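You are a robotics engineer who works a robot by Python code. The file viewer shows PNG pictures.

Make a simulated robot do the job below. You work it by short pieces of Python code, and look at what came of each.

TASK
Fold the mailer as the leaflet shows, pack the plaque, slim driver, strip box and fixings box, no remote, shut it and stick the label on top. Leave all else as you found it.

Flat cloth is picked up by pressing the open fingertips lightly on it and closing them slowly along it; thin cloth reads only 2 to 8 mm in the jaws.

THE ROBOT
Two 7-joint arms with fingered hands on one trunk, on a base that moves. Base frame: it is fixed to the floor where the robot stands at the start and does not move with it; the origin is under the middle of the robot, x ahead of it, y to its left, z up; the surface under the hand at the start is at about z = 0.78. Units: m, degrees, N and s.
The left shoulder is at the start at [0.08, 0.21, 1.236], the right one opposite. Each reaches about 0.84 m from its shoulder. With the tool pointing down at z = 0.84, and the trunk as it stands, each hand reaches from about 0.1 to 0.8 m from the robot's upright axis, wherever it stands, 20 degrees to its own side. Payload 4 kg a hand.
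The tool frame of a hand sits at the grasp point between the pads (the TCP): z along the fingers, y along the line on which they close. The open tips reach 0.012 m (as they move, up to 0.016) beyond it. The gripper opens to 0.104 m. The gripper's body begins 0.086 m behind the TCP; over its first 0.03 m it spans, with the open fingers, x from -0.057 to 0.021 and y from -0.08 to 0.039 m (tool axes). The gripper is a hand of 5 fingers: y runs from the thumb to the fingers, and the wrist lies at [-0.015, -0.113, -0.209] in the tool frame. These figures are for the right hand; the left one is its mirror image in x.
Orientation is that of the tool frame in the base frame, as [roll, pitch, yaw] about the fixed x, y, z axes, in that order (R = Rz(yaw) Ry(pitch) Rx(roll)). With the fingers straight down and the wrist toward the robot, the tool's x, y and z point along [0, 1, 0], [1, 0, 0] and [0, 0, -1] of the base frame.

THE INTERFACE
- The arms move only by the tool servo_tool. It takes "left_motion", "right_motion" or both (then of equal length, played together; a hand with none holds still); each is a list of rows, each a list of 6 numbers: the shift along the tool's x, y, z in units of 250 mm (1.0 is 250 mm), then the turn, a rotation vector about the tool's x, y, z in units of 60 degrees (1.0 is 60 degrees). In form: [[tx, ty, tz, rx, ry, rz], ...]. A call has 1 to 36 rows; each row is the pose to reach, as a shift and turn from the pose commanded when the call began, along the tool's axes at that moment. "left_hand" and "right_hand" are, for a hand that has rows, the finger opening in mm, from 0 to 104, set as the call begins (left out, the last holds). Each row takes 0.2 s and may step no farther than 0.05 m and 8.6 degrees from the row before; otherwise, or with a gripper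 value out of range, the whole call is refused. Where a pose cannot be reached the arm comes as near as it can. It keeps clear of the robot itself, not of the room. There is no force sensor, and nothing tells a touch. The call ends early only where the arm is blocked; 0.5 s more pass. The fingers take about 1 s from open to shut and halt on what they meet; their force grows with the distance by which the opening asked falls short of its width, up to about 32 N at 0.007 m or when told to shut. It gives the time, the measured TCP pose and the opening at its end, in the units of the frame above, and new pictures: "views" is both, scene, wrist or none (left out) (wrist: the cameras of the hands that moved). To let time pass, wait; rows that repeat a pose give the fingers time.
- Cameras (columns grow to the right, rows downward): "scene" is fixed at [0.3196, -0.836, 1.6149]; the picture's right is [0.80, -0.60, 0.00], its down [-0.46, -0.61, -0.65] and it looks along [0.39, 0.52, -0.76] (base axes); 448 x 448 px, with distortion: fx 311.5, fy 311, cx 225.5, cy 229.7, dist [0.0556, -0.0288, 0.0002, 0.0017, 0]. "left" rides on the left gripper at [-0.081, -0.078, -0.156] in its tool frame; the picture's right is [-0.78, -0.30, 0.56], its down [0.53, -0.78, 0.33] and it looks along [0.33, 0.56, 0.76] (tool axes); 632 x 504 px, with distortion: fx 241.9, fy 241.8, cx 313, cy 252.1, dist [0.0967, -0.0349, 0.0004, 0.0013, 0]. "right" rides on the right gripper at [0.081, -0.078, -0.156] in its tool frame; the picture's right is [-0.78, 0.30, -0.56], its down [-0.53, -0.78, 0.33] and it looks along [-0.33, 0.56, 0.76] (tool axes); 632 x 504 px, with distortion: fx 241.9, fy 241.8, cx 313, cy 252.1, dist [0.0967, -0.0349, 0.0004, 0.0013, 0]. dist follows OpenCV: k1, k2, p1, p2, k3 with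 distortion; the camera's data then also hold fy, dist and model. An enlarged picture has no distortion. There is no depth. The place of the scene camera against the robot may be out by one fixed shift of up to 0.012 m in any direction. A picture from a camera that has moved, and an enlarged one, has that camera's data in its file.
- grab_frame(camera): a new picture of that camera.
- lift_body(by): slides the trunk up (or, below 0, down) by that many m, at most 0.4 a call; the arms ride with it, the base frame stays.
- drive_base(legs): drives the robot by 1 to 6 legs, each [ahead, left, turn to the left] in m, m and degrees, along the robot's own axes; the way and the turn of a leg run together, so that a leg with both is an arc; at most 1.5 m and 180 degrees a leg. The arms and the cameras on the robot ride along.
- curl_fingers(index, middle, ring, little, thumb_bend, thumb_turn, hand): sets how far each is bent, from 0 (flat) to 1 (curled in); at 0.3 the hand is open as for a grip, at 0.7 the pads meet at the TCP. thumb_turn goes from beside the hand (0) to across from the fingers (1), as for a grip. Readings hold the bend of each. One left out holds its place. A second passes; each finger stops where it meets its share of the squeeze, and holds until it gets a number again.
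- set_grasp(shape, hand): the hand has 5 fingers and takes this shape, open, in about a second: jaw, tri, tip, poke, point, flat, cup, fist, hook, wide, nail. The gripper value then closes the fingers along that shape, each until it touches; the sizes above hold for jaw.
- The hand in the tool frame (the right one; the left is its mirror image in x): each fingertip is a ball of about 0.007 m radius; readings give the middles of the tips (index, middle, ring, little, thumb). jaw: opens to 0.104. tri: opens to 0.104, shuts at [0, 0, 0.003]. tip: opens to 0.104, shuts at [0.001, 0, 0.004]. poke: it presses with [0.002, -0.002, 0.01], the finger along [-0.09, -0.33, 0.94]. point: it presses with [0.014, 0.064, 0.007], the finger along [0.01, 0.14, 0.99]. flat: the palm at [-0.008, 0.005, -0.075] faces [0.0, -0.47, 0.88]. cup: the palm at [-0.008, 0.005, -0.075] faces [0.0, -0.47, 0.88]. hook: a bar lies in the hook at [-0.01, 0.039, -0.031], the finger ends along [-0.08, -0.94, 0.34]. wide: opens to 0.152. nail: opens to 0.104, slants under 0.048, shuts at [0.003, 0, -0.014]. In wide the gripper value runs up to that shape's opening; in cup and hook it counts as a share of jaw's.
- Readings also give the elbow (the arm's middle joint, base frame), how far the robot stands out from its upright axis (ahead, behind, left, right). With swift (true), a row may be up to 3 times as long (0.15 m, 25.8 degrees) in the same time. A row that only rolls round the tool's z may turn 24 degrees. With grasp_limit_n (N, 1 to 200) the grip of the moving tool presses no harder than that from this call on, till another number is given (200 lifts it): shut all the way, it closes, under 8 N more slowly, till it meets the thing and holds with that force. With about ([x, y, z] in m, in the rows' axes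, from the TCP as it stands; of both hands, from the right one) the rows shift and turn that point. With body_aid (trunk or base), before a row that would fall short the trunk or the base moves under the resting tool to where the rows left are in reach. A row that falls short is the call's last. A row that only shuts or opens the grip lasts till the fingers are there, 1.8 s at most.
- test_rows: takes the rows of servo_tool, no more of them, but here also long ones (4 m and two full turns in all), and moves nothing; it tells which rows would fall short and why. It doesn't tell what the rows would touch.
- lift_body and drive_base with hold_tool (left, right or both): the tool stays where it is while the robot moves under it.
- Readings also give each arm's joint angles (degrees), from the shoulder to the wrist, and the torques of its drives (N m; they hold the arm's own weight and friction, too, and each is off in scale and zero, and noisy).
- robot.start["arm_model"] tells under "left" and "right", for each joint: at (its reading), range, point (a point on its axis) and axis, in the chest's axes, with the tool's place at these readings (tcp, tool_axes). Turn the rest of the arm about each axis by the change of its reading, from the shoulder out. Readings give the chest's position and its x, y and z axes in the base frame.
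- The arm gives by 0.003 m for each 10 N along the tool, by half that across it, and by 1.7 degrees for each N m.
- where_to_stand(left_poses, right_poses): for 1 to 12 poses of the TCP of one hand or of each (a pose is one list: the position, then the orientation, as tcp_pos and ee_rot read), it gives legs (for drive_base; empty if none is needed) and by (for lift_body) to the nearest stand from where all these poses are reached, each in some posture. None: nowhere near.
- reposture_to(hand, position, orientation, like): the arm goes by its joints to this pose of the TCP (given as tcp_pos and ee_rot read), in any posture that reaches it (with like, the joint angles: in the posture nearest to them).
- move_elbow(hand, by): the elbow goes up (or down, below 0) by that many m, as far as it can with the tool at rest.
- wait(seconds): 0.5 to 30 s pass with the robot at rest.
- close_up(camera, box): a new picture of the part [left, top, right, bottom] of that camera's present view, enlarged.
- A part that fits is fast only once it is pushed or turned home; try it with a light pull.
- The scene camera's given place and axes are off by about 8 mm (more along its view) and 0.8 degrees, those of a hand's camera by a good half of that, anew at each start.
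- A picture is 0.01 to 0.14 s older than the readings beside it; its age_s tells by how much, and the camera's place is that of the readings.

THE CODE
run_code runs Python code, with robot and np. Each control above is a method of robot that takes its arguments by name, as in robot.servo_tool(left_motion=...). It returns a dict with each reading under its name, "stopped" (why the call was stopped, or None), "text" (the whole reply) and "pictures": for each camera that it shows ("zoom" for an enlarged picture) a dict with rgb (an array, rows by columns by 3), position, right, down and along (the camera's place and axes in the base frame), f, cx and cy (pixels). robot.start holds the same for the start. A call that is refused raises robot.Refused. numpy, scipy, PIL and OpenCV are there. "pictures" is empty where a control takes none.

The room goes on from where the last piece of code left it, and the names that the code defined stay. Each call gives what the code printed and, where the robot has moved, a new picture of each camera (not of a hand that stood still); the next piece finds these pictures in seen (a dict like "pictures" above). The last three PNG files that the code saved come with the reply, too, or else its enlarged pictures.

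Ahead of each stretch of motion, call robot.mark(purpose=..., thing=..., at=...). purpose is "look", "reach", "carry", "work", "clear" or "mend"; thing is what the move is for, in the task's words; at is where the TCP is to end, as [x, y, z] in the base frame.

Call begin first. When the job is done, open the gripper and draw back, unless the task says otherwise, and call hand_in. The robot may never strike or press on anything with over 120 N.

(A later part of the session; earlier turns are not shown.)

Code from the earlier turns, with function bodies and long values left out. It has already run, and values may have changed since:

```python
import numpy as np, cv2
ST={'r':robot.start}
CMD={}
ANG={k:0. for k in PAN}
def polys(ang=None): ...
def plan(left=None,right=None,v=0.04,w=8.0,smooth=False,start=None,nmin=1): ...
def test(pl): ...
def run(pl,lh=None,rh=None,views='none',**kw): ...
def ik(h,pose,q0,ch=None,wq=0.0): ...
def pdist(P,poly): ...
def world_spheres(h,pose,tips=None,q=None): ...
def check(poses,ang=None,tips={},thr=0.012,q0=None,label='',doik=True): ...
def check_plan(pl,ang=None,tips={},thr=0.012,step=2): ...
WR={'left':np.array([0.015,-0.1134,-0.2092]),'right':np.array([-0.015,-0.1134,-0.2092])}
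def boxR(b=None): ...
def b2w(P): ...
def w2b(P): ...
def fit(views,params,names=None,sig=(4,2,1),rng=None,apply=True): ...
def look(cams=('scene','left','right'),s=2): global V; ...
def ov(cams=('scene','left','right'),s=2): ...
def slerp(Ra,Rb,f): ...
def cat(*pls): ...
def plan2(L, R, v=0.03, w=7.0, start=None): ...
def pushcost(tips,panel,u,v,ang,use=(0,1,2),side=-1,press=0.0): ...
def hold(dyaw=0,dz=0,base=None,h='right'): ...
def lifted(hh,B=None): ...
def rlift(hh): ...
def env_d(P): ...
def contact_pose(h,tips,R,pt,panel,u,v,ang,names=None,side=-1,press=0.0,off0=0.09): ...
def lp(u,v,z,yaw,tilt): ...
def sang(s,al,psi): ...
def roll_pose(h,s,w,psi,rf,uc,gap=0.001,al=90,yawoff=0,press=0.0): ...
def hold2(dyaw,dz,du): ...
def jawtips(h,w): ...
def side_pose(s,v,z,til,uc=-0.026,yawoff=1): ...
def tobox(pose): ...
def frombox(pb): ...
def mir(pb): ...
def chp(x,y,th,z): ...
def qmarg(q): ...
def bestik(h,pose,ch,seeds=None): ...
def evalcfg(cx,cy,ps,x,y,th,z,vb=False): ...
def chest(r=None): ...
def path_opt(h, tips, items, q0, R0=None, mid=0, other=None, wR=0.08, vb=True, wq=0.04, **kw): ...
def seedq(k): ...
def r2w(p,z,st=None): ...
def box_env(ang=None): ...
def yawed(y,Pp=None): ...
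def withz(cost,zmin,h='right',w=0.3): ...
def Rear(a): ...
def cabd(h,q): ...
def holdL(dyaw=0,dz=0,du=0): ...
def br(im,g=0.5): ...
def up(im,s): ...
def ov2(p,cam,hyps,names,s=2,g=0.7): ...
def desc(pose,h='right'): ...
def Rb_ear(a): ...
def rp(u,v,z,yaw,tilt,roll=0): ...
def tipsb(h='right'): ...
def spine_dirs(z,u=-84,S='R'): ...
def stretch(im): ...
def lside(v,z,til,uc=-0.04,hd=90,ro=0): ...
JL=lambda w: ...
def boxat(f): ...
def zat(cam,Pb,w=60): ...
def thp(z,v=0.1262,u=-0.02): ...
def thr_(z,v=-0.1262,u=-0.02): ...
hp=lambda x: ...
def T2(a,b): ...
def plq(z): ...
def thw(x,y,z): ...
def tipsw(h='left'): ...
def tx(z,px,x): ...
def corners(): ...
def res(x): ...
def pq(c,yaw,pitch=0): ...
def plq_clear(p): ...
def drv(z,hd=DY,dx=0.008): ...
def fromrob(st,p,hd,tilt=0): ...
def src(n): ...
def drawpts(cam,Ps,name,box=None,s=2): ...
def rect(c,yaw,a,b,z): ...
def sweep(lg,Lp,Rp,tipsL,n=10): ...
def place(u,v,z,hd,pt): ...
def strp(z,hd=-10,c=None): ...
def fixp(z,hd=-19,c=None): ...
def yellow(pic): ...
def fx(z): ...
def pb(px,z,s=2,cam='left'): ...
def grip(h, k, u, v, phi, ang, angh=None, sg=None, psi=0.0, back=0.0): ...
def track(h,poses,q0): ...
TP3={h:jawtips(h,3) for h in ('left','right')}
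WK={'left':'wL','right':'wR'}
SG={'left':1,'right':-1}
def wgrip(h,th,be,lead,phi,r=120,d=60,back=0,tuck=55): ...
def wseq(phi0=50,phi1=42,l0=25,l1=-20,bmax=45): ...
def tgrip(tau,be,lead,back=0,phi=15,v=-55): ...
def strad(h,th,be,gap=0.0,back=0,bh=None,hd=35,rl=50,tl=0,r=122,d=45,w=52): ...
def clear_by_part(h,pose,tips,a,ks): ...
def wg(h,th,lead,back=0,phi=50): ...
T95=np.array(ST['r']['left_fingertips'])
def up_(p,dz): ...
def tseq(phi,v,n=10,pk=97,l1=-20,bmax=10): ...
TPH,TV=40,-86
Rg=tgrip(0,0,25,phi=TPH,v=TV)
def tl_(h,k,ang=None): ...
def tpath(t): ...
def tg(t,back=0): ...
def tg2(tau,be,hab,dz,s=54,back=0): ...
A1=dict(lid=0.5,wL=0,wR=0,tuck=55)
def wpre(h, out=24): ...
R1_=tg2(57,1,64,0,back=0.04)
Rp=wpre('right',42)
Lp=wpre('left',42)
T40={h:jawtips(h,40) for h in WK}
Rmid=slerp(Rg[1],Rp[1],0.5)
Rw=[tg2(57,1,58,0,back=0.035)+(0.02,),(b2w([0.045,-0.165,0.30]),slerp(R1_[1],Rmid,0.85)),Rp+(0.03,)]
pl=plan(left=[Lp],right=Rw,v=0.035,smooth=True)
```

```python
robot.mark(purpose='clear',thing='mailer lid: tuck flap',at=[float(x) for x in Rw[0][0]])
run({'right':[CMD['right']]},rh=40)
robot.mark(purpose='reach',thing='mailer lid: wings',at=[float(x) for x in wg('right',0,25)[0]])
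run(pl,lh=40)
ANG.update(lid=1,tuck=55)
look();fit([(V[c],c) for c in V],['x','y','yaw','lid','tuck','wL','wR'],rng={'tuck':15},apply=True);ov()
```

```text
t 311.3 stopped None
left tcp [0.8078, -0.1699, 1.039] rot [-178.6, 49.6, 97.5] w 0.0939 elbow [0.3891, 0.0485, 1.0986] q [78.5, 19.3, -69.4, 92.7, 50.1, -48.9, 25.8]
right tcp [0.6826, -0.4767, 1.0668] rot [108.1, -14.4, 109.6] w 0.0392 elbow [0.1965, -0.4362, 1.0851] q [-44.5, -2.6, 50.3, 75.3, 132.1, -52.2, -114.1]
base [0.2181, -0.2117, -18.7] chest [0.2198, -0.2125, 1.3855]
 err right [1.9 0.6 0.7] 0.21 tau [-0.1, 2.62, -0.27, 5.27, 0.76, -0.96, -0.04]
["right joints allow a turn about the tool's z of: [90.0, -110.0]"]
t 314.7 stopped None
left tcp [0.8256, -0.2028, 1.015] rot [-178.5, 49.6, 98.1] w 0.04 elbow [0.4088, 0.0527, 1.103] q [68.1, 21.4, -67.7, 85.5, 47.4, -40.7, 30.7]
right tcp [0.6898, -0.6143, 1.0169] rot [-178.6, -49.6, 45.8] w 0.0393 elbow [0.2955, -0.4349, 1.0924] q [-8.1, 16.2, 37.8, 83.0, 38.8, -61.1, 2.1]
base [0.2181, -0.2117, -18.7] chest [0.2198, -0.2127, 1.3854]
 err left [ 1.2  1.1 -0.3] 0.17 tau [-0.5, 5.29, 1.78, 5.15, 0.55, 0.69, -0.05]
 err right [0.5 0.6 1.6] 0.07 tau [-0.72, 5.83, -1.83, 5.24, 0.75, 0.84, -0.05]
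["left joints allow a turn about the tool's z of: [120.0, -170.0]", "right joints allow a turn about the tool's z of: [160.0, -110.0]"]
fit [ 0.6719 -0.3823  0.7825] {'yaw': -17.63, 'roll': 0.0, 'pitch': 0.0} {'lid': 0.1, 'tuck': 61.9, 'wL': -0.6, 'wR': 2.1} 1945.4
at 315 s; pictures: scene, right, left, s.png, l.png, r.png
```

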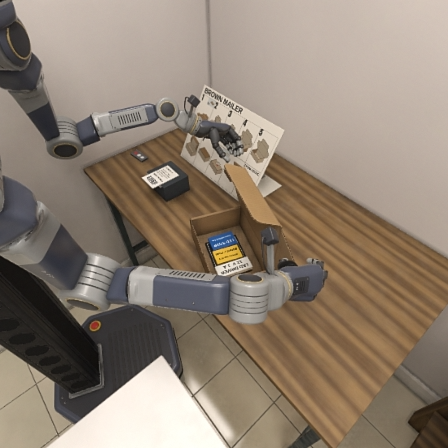

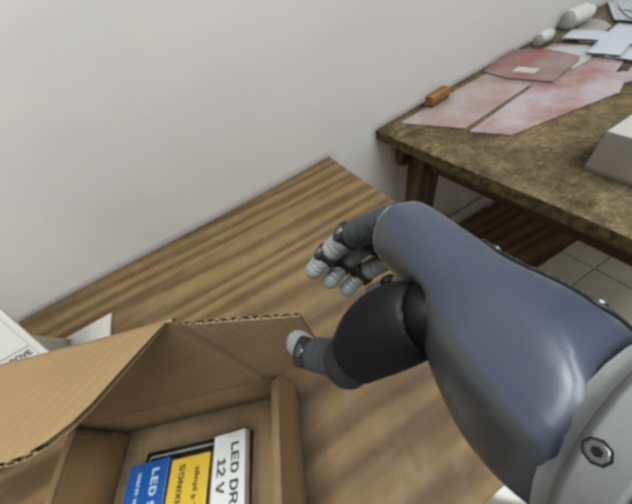

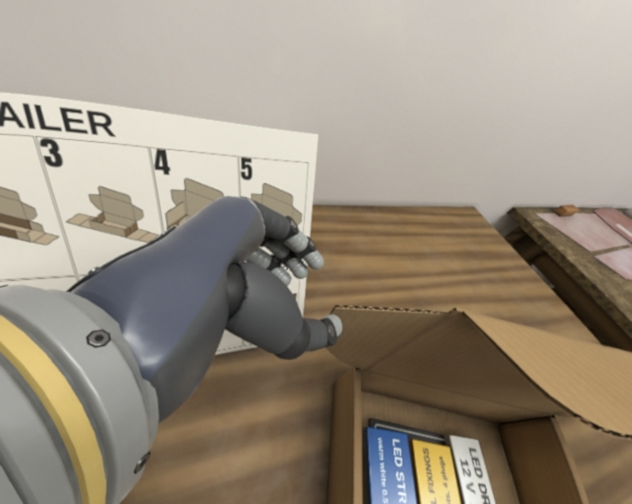

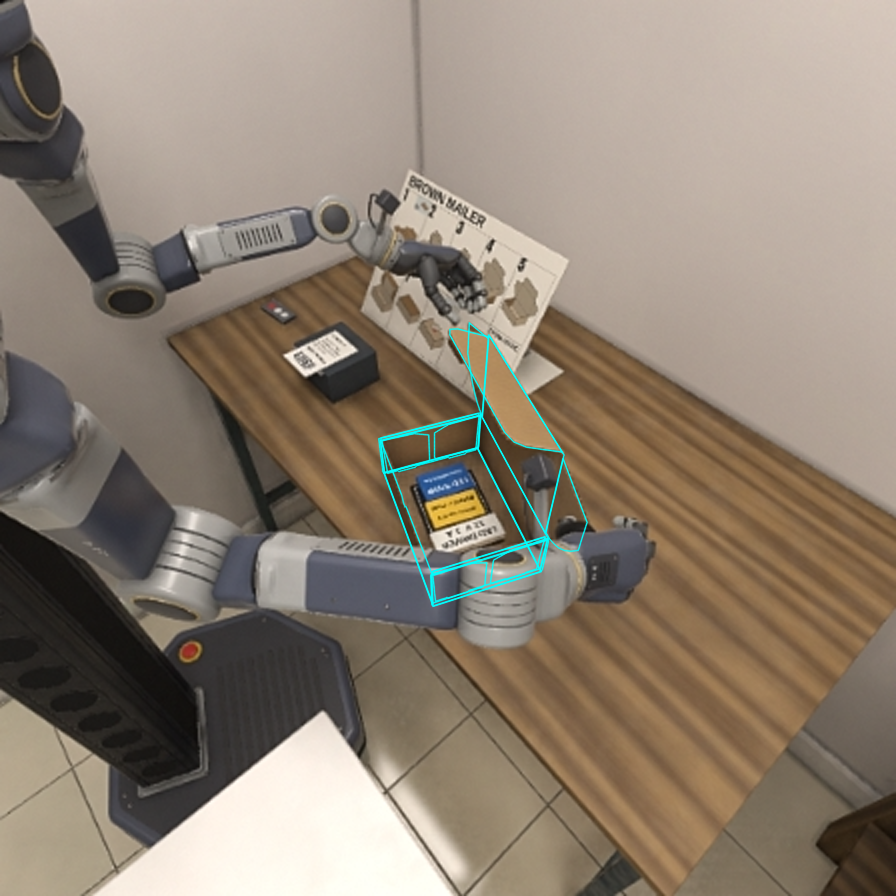

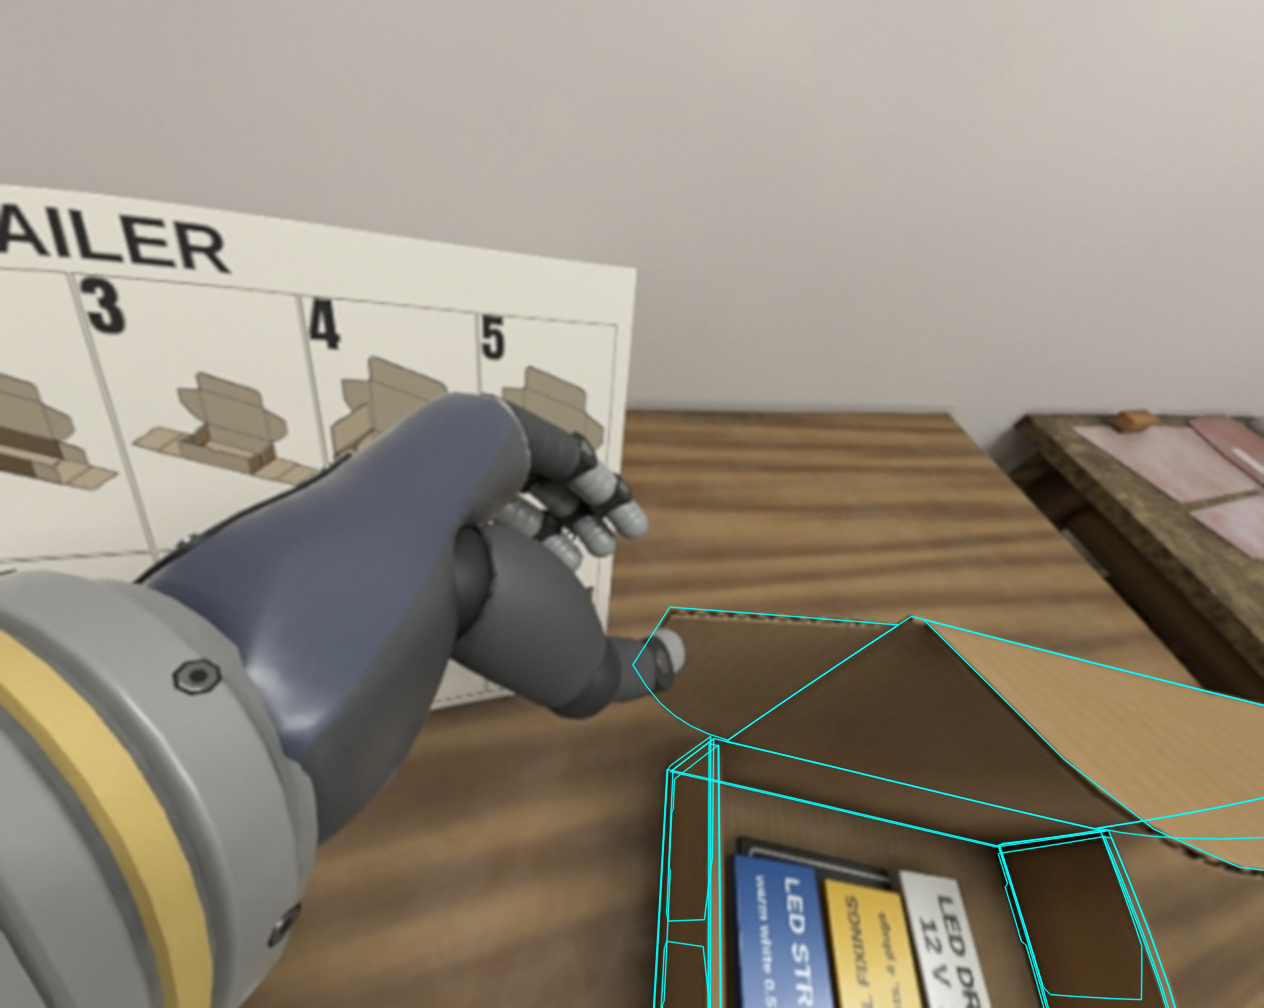

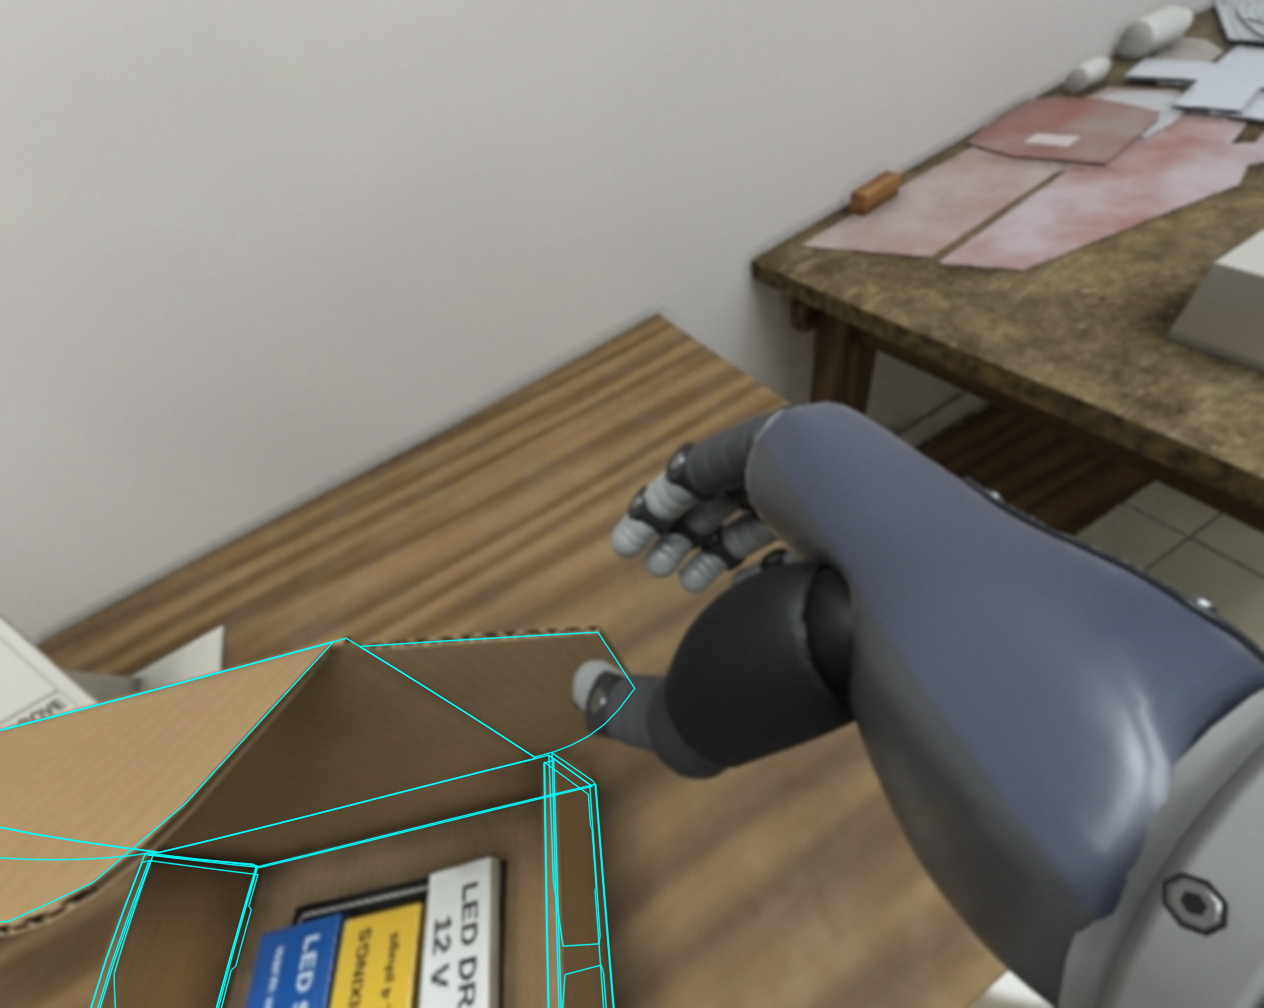

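```python
ANG.update(wL=0.5,wR=0.5)
fit([(V[c],c) for c in V],['x','y','yaw','lid'],apply=True)
def wg(h,th,be,lead,inw=0,back=0,phi=50,d=58):
    p=wgrip(h,th,be,lead,phi,r=115,d=d,back=back,tuck=62)
    return (p[0]-SG[h]*boxR()[:,1]*inw/1e3,p[1])
G={h:wg(h,0.5,ANG['lid'],25) for h in WK}
WP_=[(2,6,27,0.5),(6,6,28,2),(14,5,26,3),(28,4,17,3),(42,3,7,3),(56,2,-4,3),(70,1,-15,3),(85,0,-26,2)]
plf=plan2([wg('left',*w) for w in WP_],[wg('right',*w) for w in WP_],v=0.012,w=6.5,start=G)
pl=plan(left=[G['left']],right=[G['right']],v=0.018)
test(cat(pl,plf))
check({h:plf[h][-1] for h in WK},dict(wL=85,wR=85),TP3,0.015)
run(pl)
run({h:[G[h]] for h in WK},lh=0,rh=0,grasp_limit_n=16)
for h in WK: print(tl_(h,WK[h]))
```

```text
fit [ 0.6715 -0.3824  0.7825] {'yaw': -17.43, 'roll': 0.0, 'pitch': 0.0} {'lid': 0.1} 1945.7
every row is in reach
left fingertips at the last pose, as now bent (base frame): [[0.764, -0.257, 0.99], [0.757, -0.248, 0.977], [0.748, -0.238, 0.967], [0.737, -0.223, 0.964], [0.72, -0.29, 0.986]]
right fingertips at the last pose, as now bent (base frame): [[0.677, -0.535, 0.99], [0.666, -0.539, 0.977], [0.654, -0.541, 0.967], [0.635, -0.549, 0.963], [0.66, -0.484, 0.986]]
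 l q[80, -41, -63, 96, -39, -19, 65] el[0.25, -0.21, 1.16]; l.idx2-wL -3; r q[-27, -6, 8, 97, -38, -44, 111] el[0.17, -0.44, 1.09]; r.idx2-wR -3; LR arm-arm 117
t 316.2 stopped None
left tcp [0.8119, -0.2327, 0.988] rot [-178.1, 49.6, 99.4] w 0.04 elbow [0.3952, 0.0293, 1.0959] q [65.8, 15.8, -68.2, 84.0, 40.7, -36.0, 32.7]
right tcp [0.7018, -0.5834, 0.987] rot [-178.7, -49.5, 45.9] w 0.0393 elbow [0.275, -0.4298, 1.0885] q [-12.9, 12.9, 36.0, 80.5, 40.0, -52.5, 3.3]
base [0.2181, -0.2117, -18.7] chest [0.2206, -0.2127, 1.3873]
 err left [2.  1.2 0.6] 0.42 tau [-0.4, 4.77, 1.45, 5.46, 0.48, 0.68, 0.0]
 err right [ 1.6 -0.  -0.4] 0.21 tau [0.2, 5.95, -1.2, 5.11, 0.73, 0.69, -0.09]
["left joints allow a turn about the tool's z of: [10.0, -180.0]", "right joints allow a turn about the tool's z of: [160.0, -100.0]"]
t 318.7 stopped None
left tcp [0.8117, -0.2326, 0.9883] rot [-178.4, 49.3, 99.0] w 0.0007 elbow [0.3957, 0.0253, 1.0957] q [66.1, 15.7, -68.2, 84.3, 40.5, -36.3, 32.4]
right tcp [0.702, -0.5835, 0.9866] rot [-178.5, -49.5, 45.8] w 0.0001 elbow [0.275, -0.4298, 1.0885] q [-12.9, 13.0, 36.0, 80.4, 40.0, -52.6, 3.3]
base [0.2181, -0.2117, -18.7] chest [0.2208, -0.2129, 1.3872]
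 err left [1.8 1.3 0.9] 0.47 tau [-0.15, 3.87, 1.21, 5.58, 0.7, 0.82, 0.1]
 err right [ 1.8 -0.1 -0.8] 0.22 tau [-0.5, 5.9, -1.27, 6.02, 0.94, 0.99, 0.04]
["left joints allow a turn about the tool's z of: [10.0, -180.0]", "right joints allow a turn about the tool's z of: [160.0, -100.0]"]
[[295.3 180.3  -6.2]
 [282.6 193.4  -6.7]
 [271.5 203.3  -0.1]
 [268.5 219.7  10. ]
 [290.6 179.    6.7]]
[[ 298.3 -174.4   -3.5]
 [ 280.8 -187.4   -3.5]
 [ 270.3 -202.1   -2.3]
 [ 266.7 -216.5   13.2]
 [ 290.3 -175.8    8.3]]
at 319 s; pictures: scene, right, left
```

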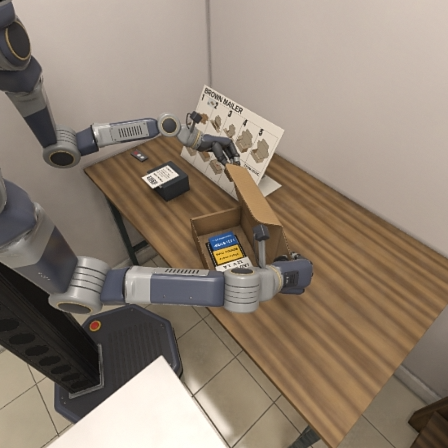

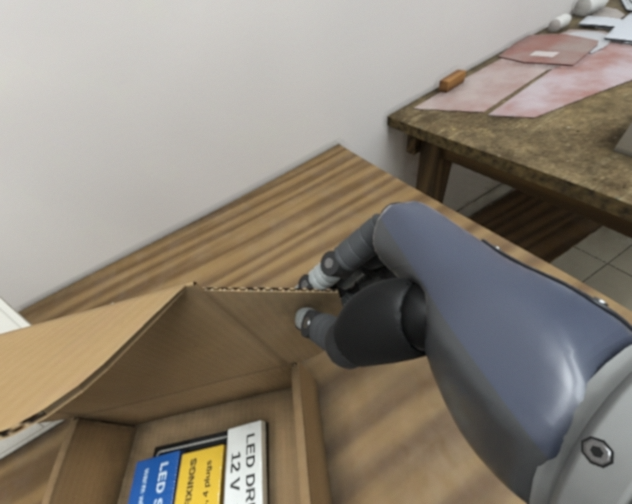

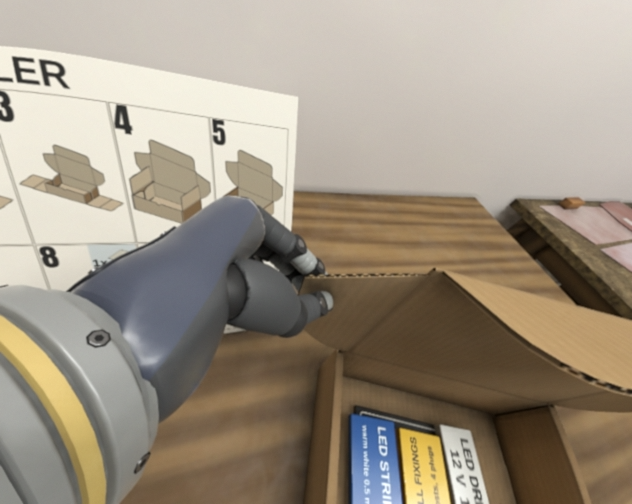

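```python
robot.mark(purpose='work',thing='mailer lid: fold both wings',at=[float(x) for x in plf['right'][-1][0]])
pl=plan2([wg('left',*w) for w in WP_[:5]],[wg('right',*w) for w in WP_[:5]],v=0.012,w=6.5)
run(pl)
ANG.update(lid=3,wL=42,wR=42)
look();fit([(V[c],c) for c in V],['x','y','yaw','lid','wL','wR'],rng={'wL':20,'wR':20,'lid':8},apply=True);ov()
for h in WK: print(tl_(h,WK[h]))
```

```text
t 320.2 stopped None
left tcp [0.7624, -0.2351, 0.9845] rot [177.3, 51.2, 119.9] w 0.0014 elbow [0.2744, -0.1791, 1.1335] q [83.0, -30.7, -59.7, 96.1, 11.0, -25.3, 19.5]
right tcp [0.6632, -0.5562, 0.9856] rot [177.5, -51.5, 25.1] w 0.0001 elbow [0.1711, -0.4333, 1.0916] q [-22.5, -7.4, 19.6, 95.4, -8.5, -27.6, 75.7]
base [0.2181, -0.2118, -18.7] chest [0.2187, -0.2157, 1.3853]
 err left [ 1.1  3.5 -1.3] 0.63 tau [-1.61, -5.7, -2.46, 4.61, 0.91, 0.14, 0.02]
 err right [ 0.2 -4.4 -0.2] 0.48 tau [-3.12, 3.9, -3.23, 5.85, 0.3, 1.85, -0.05]
["left joints allow a turn about the tool's z of: [20.0, -50.0]", "right joints allow a turn about the tool's z of: [170.0, -20.0]"]
fit [ 0.6719 -0.3821  0.7825] {'yaw': -17.47, 'roll': 0.0, 'pitch': 0.0} {'lid': 3.3, 'wL': 45.3, 'wR': 45.4} 1833.8
[[292.4 177.4  -8.9]
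 [280.2 188.3 -10.7]
 [269.6 202.2  -7.9]
 [266.7 219.6  -6.4]
 [289.8 181.    3.4]]
[[ 295.1 -174.7   -9. ]
 [ 281.3 -188.1   -9.2]
 [ 271.8 -201.7  -13.5]
 [ 267.5 -219.5   -5.2]
 [ 290.  -179.8    3.9]]
at 320 s; pictures: scene, right, left, s.png, l.png, r.png
```

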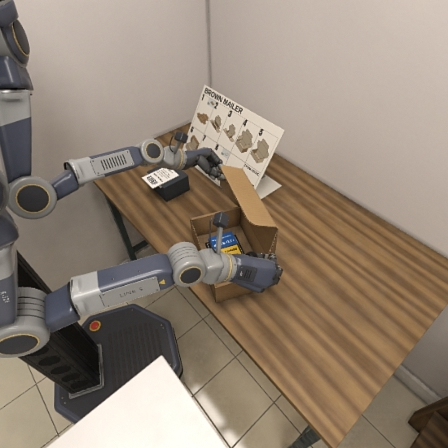

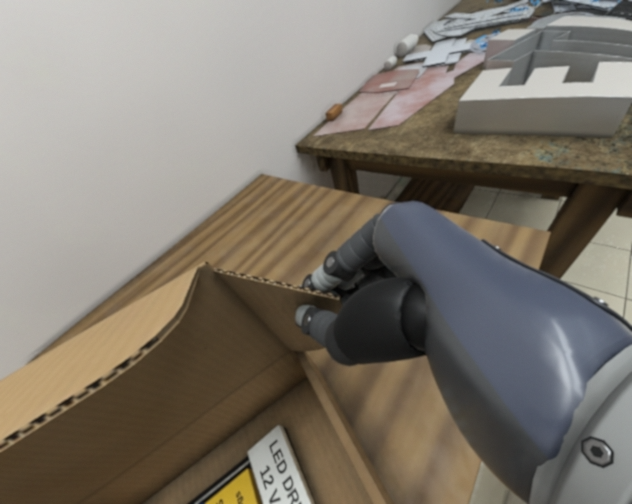

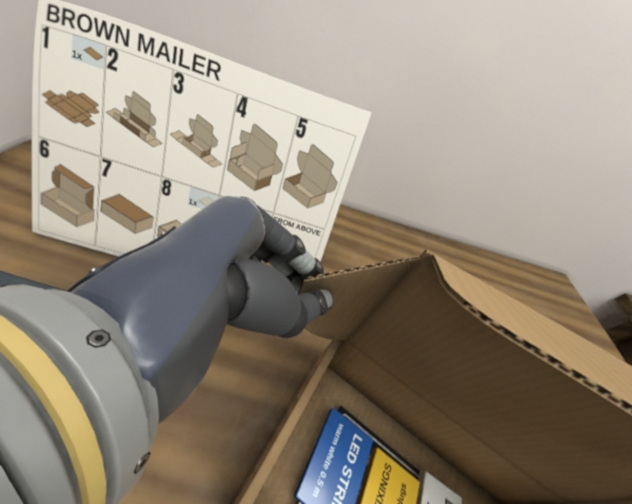

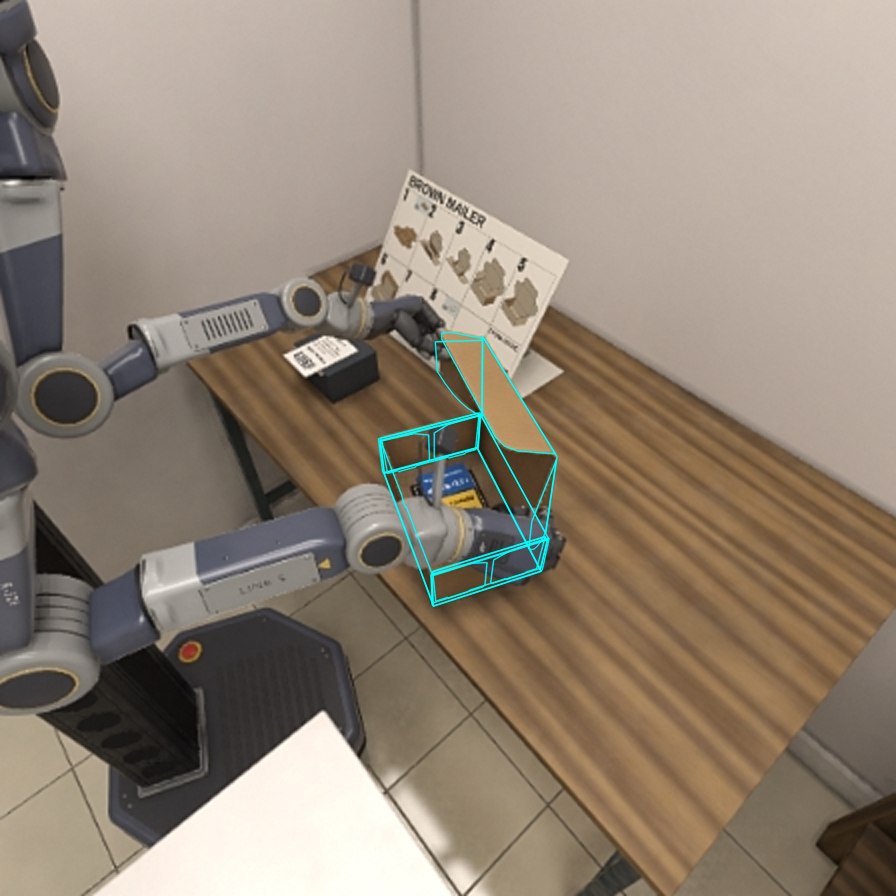

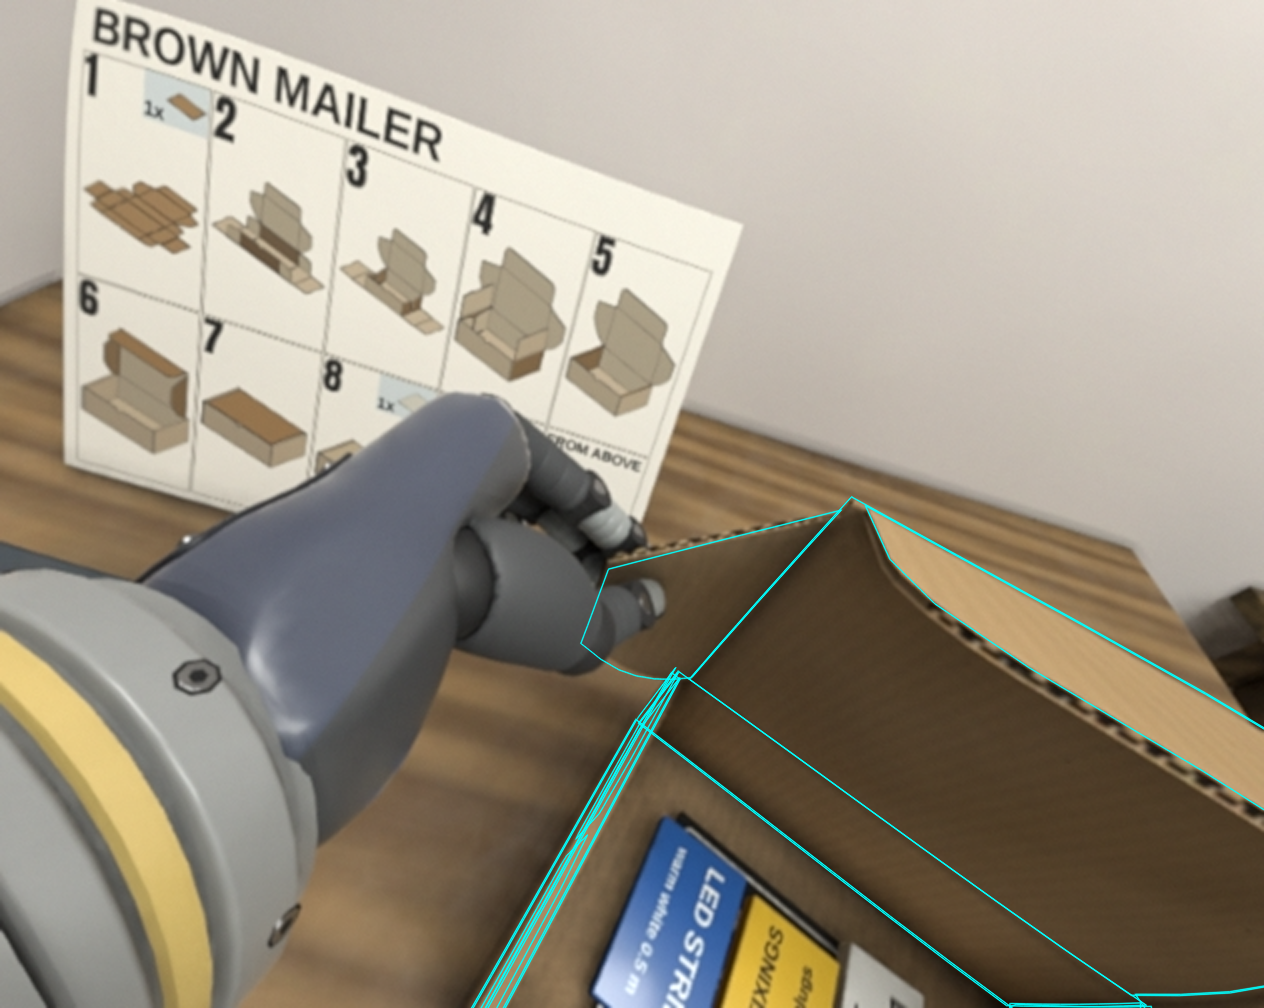

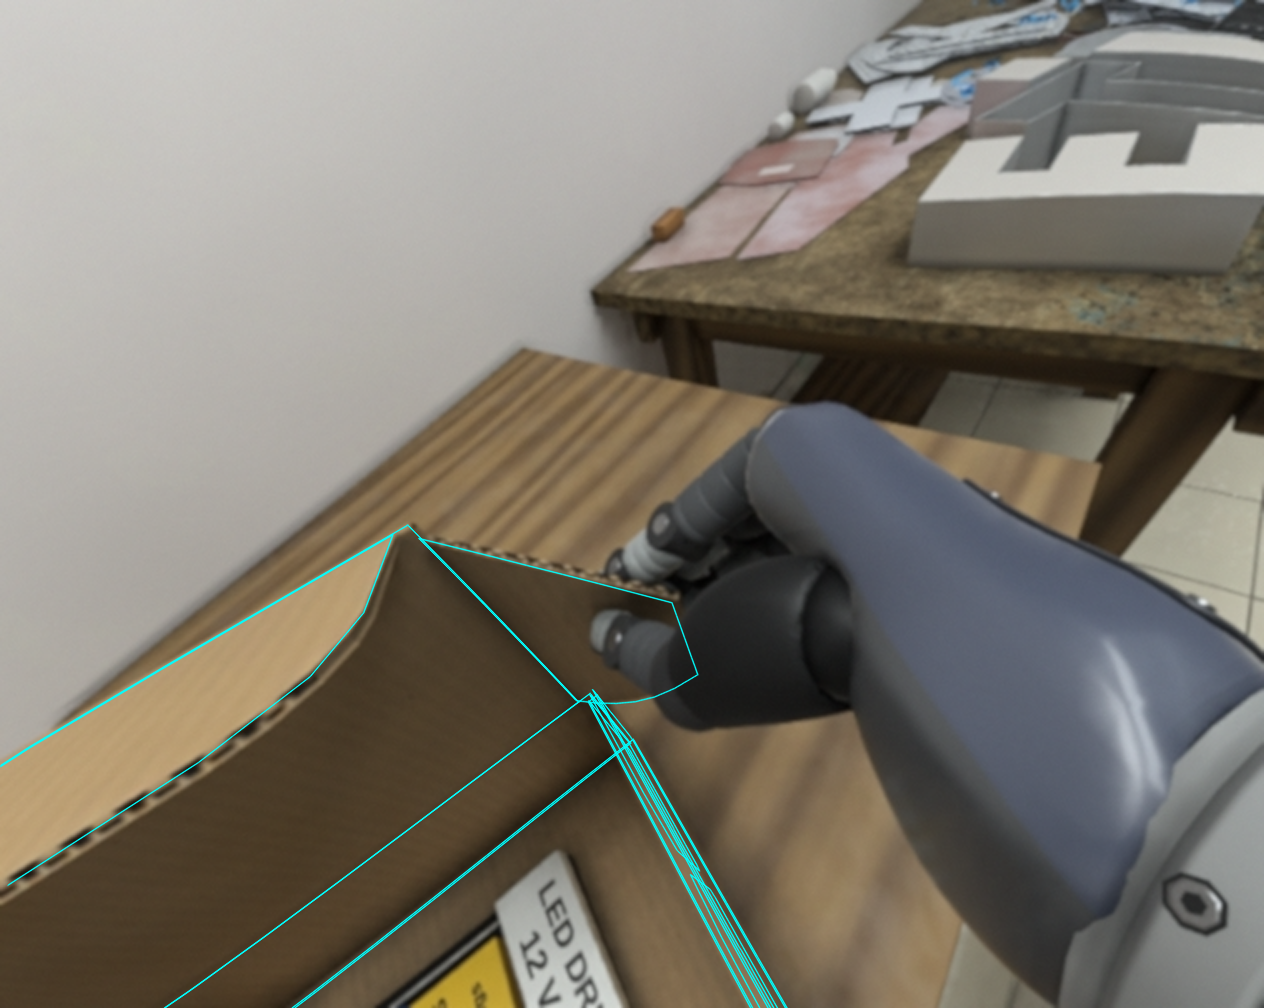

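```python
TPm={h:np.array(ST['r'][h+'_fingertips']) for h in WK}
def wg3(h,th,be,thh,bh,inw=0,phi=50,d=57,r=115,dz=0):
    a=dict(lid=be,wL=th,wR=th);ah=dict(lid=bh,wL=thh,wR=thh)
    p=grip(h,WK[h],174.8+r,SG[h]*(122.7+d),phi,a,ah)
    return (p[0]-SG[h]*boxR()[:,1]*inw/1e3+np.array([0,0,dz/1e3]),p[1])
for thh,bf in ((62,0.35),(62,0.6),(67,0.5)):
    print('thh',thh,'bf',bf)
    Q={h:np.array(ST['r'][h+'_joint angles']) for h in WK};PL={h:[] for h in WK}
    for th,be,t_ in [(56,2,52),(70,1,55+(thh-62)*.3),(82,0,59+(thh-62)*.6),(94,0,thh),(94,12,thh),(94,24,thh),(93,35,thh),(92,45,thh)]:
        ps={h:wg3(h,th,be,t_,be*bf) for h in WK};a=dict(lid=be,wL=th,wR=th)
        for h in WK: PL[h].append(ps[h])
        if th>90:
            o=clear_by_part('right',ps['right'],TP3['right'],a,['wR','tuck','sR','oR','F']);o={k:v for k,v in o.items() if not (k[1]=='wR' and k[0] in('idx2','mid2','ring2'))}
            S,N=world_spheres('right',ps['right'],TP3['right']);dd=(pdist(S[:,:3],polys(a)['wR'])-S[:,3])[N=='th1']*1000
            print('  ',th,be,[(k[0][:],k[1],round(v)) for k,v in sorted(o.items(),key=lambda x:x[1])[:4]],'thumb',dd[-6:].round(1),'wr v',round(w2b(ps['right'][0]+ps['right'][1]@WR['right'])[1]*1000))
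        Q={h:ik(h,ps[h],Q[h])[0] for h in WK}
    print('  ',{h:Q[h].round().astype(int).tolist() for h in WK})
    pl=plan2(PL['left'],PL['right'],v=0.03,w=7);print('  ',test(pl)['text'][:0])
```

```text
thh 62 bf 0.35
   94 0 [('th1', 'wR', -1), ('idx1', 'wR', 10), ('th0', 'wR', 15), ('mid1', 'wR', 20)] thumb [ 1.7 -0.5 -0.7 -0.3  0.1  0.5] wr v -99
   94 12 [('th1', 'wR', -1), ('idx1', 'wR', 10), ('th0', 'wR', 15), ('mid1', 'wR', 20)] thumb [ 0.9 -0.9 -0.5 -0.2  0.2  0.5] wr v -99
   94 24 [('th1', 'wR', -1), ('idx1', 'wR', 10), ('th0', 'wR', 16), ('mid1', 'wR', 20)] thumb [ 1.9 -0.6 -0.4 -0.1  0.2  0.6] wr v -99
   93 35 [('th1', 'wR', 0), ('idx1', 'wR', 10), ('th0', 'wR', 18), ('th0', 'tuck', 19)] thumb [3.1 0.1 0.  0.2 0.4 0.7] wr v -100
   92 45 [('th1', 'wR', 0), ('idx1', 'wR', 10), ('th0', 'tuck', 11), ('lit2', 'sR', 14)] thumb [3.8 0.6 0.3 0.5 0.6 0.8] wr v -101
   {'left': [57, -34, -42, 77, 8, 23, 38], 'right': [-40, -17, 4, 80, -90, -46, 172]}
right hand would fall short: row 6 (row 6: joint 7 at its end (1 is at the shoulder); short by 0.012 m and 2.0 degrees; another posture of the arm reaches the last pose; with body_aid the robot looks for a place from which the rows are in reach)
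left fingertips at the last pose, as now bent (base frame): [[0.683, -0.255, 0.918], [0.68, -0.246, 0.905], [0.672, -0.239, 0.891], [0.661, -0.228, 0.884], [0.672, -0.261, 0.914]]
right fingertips at the last pose, as now bent (base frame): [[0.611, -0.487, 0.92], [0.602, -0.492, 0.904], [0.592, -0.501, 0.892], [0.575, -0.498, 0.882], [0.605, -0.476, 0.913]]
   
thh 62 bf 0.6
   94 0 [('th1', 'wR', -1), ('idx1', 'wR', 10), ('th0', 'wR', 15), ('mid1', 'wR', 20)] thumb [ 1.7 -0.5 -0.7 -0.3  0.1  0.5] wr v -99
   94 12 [('th1', 'wR', -1), ('idx1', 'wR', 10), ('th0', 'wR', 15), ('mid1', 'wR', 20)] thumb [ 1.  -0.8 -0.6 -0.2  0.2  0.5] wr v -99
   94 24 [('th1', 'wR', -1), ('idx1', 'wR', 10), ('th0', 'wR', 15), ('mid1', 'wR', 20)] thumb [ 1.  -0.9 -0.5 -0.2  0.2  0.6] wr v -99
   93 35 [('th1', 'wR', 0), ('idx1', 'wR', 10), ('th0', 'wR', 16), ('mid1', 'wR', 20)] thumb [ 1.9 -0.3 -0.1  0.1  0.4  0.6] wr v -100
   92 45 [('th1', 'wR', 0), ('idx1', 'wR', 10), ('lit2', 'sR', 11), ('lit2', 'oR', 12)] thumb [2.7 0.1 0.2 0.4 0.6 0.7] wr v -101
   {'left': [51, -26, -44, 65, 11, 42, 45], 'right': [-80, -18, 26, 71, -90, -64, 172]}
right hand would fall short: row 5, 6 (row 5: joint 7 at its end (1 is at the shoulder); short by 0.014 m and 4.0 degrees; another posture of the arm reaches the last pose; with body_aid the robot looks for a place from which the rows are in reach)
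left fingertips at the last pose, as now bent (base frame): [[0.682, -0.255, 0.919], [0.682, -0.247, 0.905], [0.676, -0.24, 0.89], [0.666, -0.229, 0.879], [0.672, -0.261, 0.913]]
right fingertips at the last pose, as now bent (base frame): [[0.609, -0.486, 0.921], [0.604, -0.493, 0.904], [0.596, -0.502, 0.891], [0.581, -0.5, 0.877], [0.605, -0.476, 0.912]]
   
thh 67 bf 0.5
   94 0 [('th1', 'wR', 1), ('idx1', 'wR', 10), ('th0', 'wR', 16), ('mid1', 'wR', 20)] thumb [3.2 1.3 1.  1.  1.  1. ] wr v -81
   94 12 [('th1', 'wR', 1), ('idx1', 'wR', 10), ('th0', 'wR', 16), ('mid1', 'wR', 20)] thumb [2.7 1.2 1.1 1.1 1.  1. ] wr v -81
   94 24 [('th1', 'wR', 1), ('idx1', 'wR', 10), ('th0', 'wR', 16), ('mid1', 'wR', 20)] thumb [3.1 1.3 1.2 1.2 1.1 1. ] wr v -81
   93 35 [('th1', 'wR', 1), ('idx1', 'wR', 10), ('th0', 'wR', 17), ('mid1', 'wR', 20)] thumb [4.1 1.8 1.6 1.4 1.2 1.1] wr v -82
   92 45 [('th1', 'wR', 1), ('lit2', 'sR', 10), ('lit2', 'oR', 10), ('idx1', 'wR', 10)] thumb [4.8 2.3 1.9 1.6 1.4 1.2] wr v -83
   {'left': [62, -34, -45, 68, 3, 37, 45], 'right': [-58, -15, 13, 74, -90, -59, 172]}
right hand would fall short: row 6, 7 (row 6: joint 7 at its end (1 is at the shoulder); short by 0.004 m and 1.0 degrees; another posture of the arm reaches the last pose; with body_aid the robot looks for a place from which the rows are in reach)
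left fingertips at the last pose, as now bent (base frame): [[0.682, -0.255, 0.918], [0.681, -0.247, 0.904], [0.673, -0.241, 0.89], [0.662, -0.231, 0.88], [0.673, -0.262, 0.914]]
right fingertips at the last pose, as now bent (base frame): [[0.61, -0.487, 0.92], [0.602, -0.492, 0.903], [0.594, -0.5, 0.891], [0.578, -0.496, 0.878], [0.605, -0.476, 0.912]]
at 320 s; pictures: scene
```

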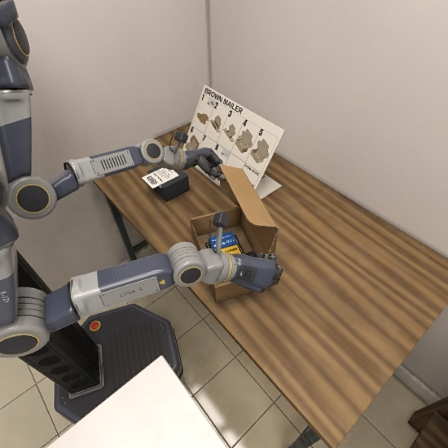

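```python
SEQ=[(56,2,53,0,3),(70,1,57,0,3),(82,1,61,0,3),(92,2,64,0,3)]
pl=plan2([wg3('left',*w) for w in SEQ],[wg3('right',*w) for w in SEQ],v=0.012,w=6.5)
SEQ2=[(93,b,64,b*0.33,3) for b in (8,14,20,26,31,36)]
pl2=plan2([wg3('left',*w) for w in SEQ2],[wg3('right',*w) for w in SEQ2],v=0.012,w=6.5,start={h:pl[h][-1] for h in WK})
t=test(cat(pl,pl2))
robot.mark(purpose='work',thing='mailer lid: fold both wings',at=[float(x) for x in pl['right'][-1][0]])
run(pl)
ANG.update(lid=2,wL=92,wR=92)
look();fit([(V[c],c) for c in V],['x','y','yaw','lid','wL','wR'],rng={'wL':10,'wR':10,'lid':6},apply=True);ov()
for h in WK: print(tl_(h,WK[h]),tipsb(h).round(1))
```

```text
every row is in reach
left fingertips at the last pose, as now bent (base frame): [[0.69, -0.262, 0.936], [0.686, -0.253, 0.923], [0.677, -0.245, 0.91], [0.664, -0.234, 0.904], [0.679, -0.268, 0.933]]
right fingertips at the last pose, as now bent (base frame): [[0.62, -0.486, 0.938], [0.61, -0.491, 0.922], [0.6, -0.498, 0.911], [0.581, -0.494, 0.902], [0.614, -0.475, 0.931]]
t 321.8 stopped None
left tcp [0.7352, -0.2721, 0.9882] rot [179.5, 48.9, 137.0] w 0.0005 elbow [0.2647, -0.2872, 1.244] q [91.4, -59.2, -54.4, 93.7, -10.6, -5.0, 18.7]
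right tcp [0.6604, -0.5103, 0.9876] rot [-179.5, -49.3, 7.2] w 0.0001 elbow [0.1767, -0.4419, 1.0878] q [-25.6, -4.9, 2.4, 95.7, -46.8, -51.3, 121.9]
base [0.218, -0.2117, -18.7] chest [0.2172, -0.2154, 1.386]
 err left [2.3 5.3 1.8] 1.16 tau [-2.07, -11.34, -2.72, -0.22, -0.23, -0.53, -0.25]
 err right [-1.5 -7.4  1.2] 0.97 tau [-5.57, 4.64, -5.7, 5.17, 0.25, 2.63, -0.25]
["left joints allow a turn about the tool's z of: [50.0, -10.0]", "right joints allow a turn about the tool's z of: [220.0, -40.0]"]
fit [ 0.6718 -0.3734  0.7825] {'yaw': -18.8, 'roll': 0.0, 'pitch': 0.0} {'lid': -0.6, 'wL': 107.3, 'wR': 96.2} 1804.0
[[291.8 174.6 -15.9]
 [282.8 187.5 -22. ]
 [271.2 196.3 -28.6]
 [266.4 208.6 -41.4]
 [291.9 187.9  -6.5]] [[ 37.3 121.8 206.1]
 [ 22.9 123.8 197.4]
 [ 12.2 127.5 186.2]
 [ -3.5 136.  181.8]
 [ 27.4 108.9 206.4]]
[[ 294.7 -168.7  -16.6]
 [ 280.6 -181.5  -22.1]
 [ 270.3 -189.4  -34.6]
 [ 265.6 -208.5  -38.6]
 [ 291.2 -181.5   -6.7]] [[  44.1 -133.5  208.8]
 [  30.3 -137.7  195.1]
 [  20.8 -149.2  185. ]
 [   1.2 -151.1  180.8]
 [  32.3 -122.4  205.6]]
at 322 s; pictures: scene, right, left, s.png, l.png, r.png
```

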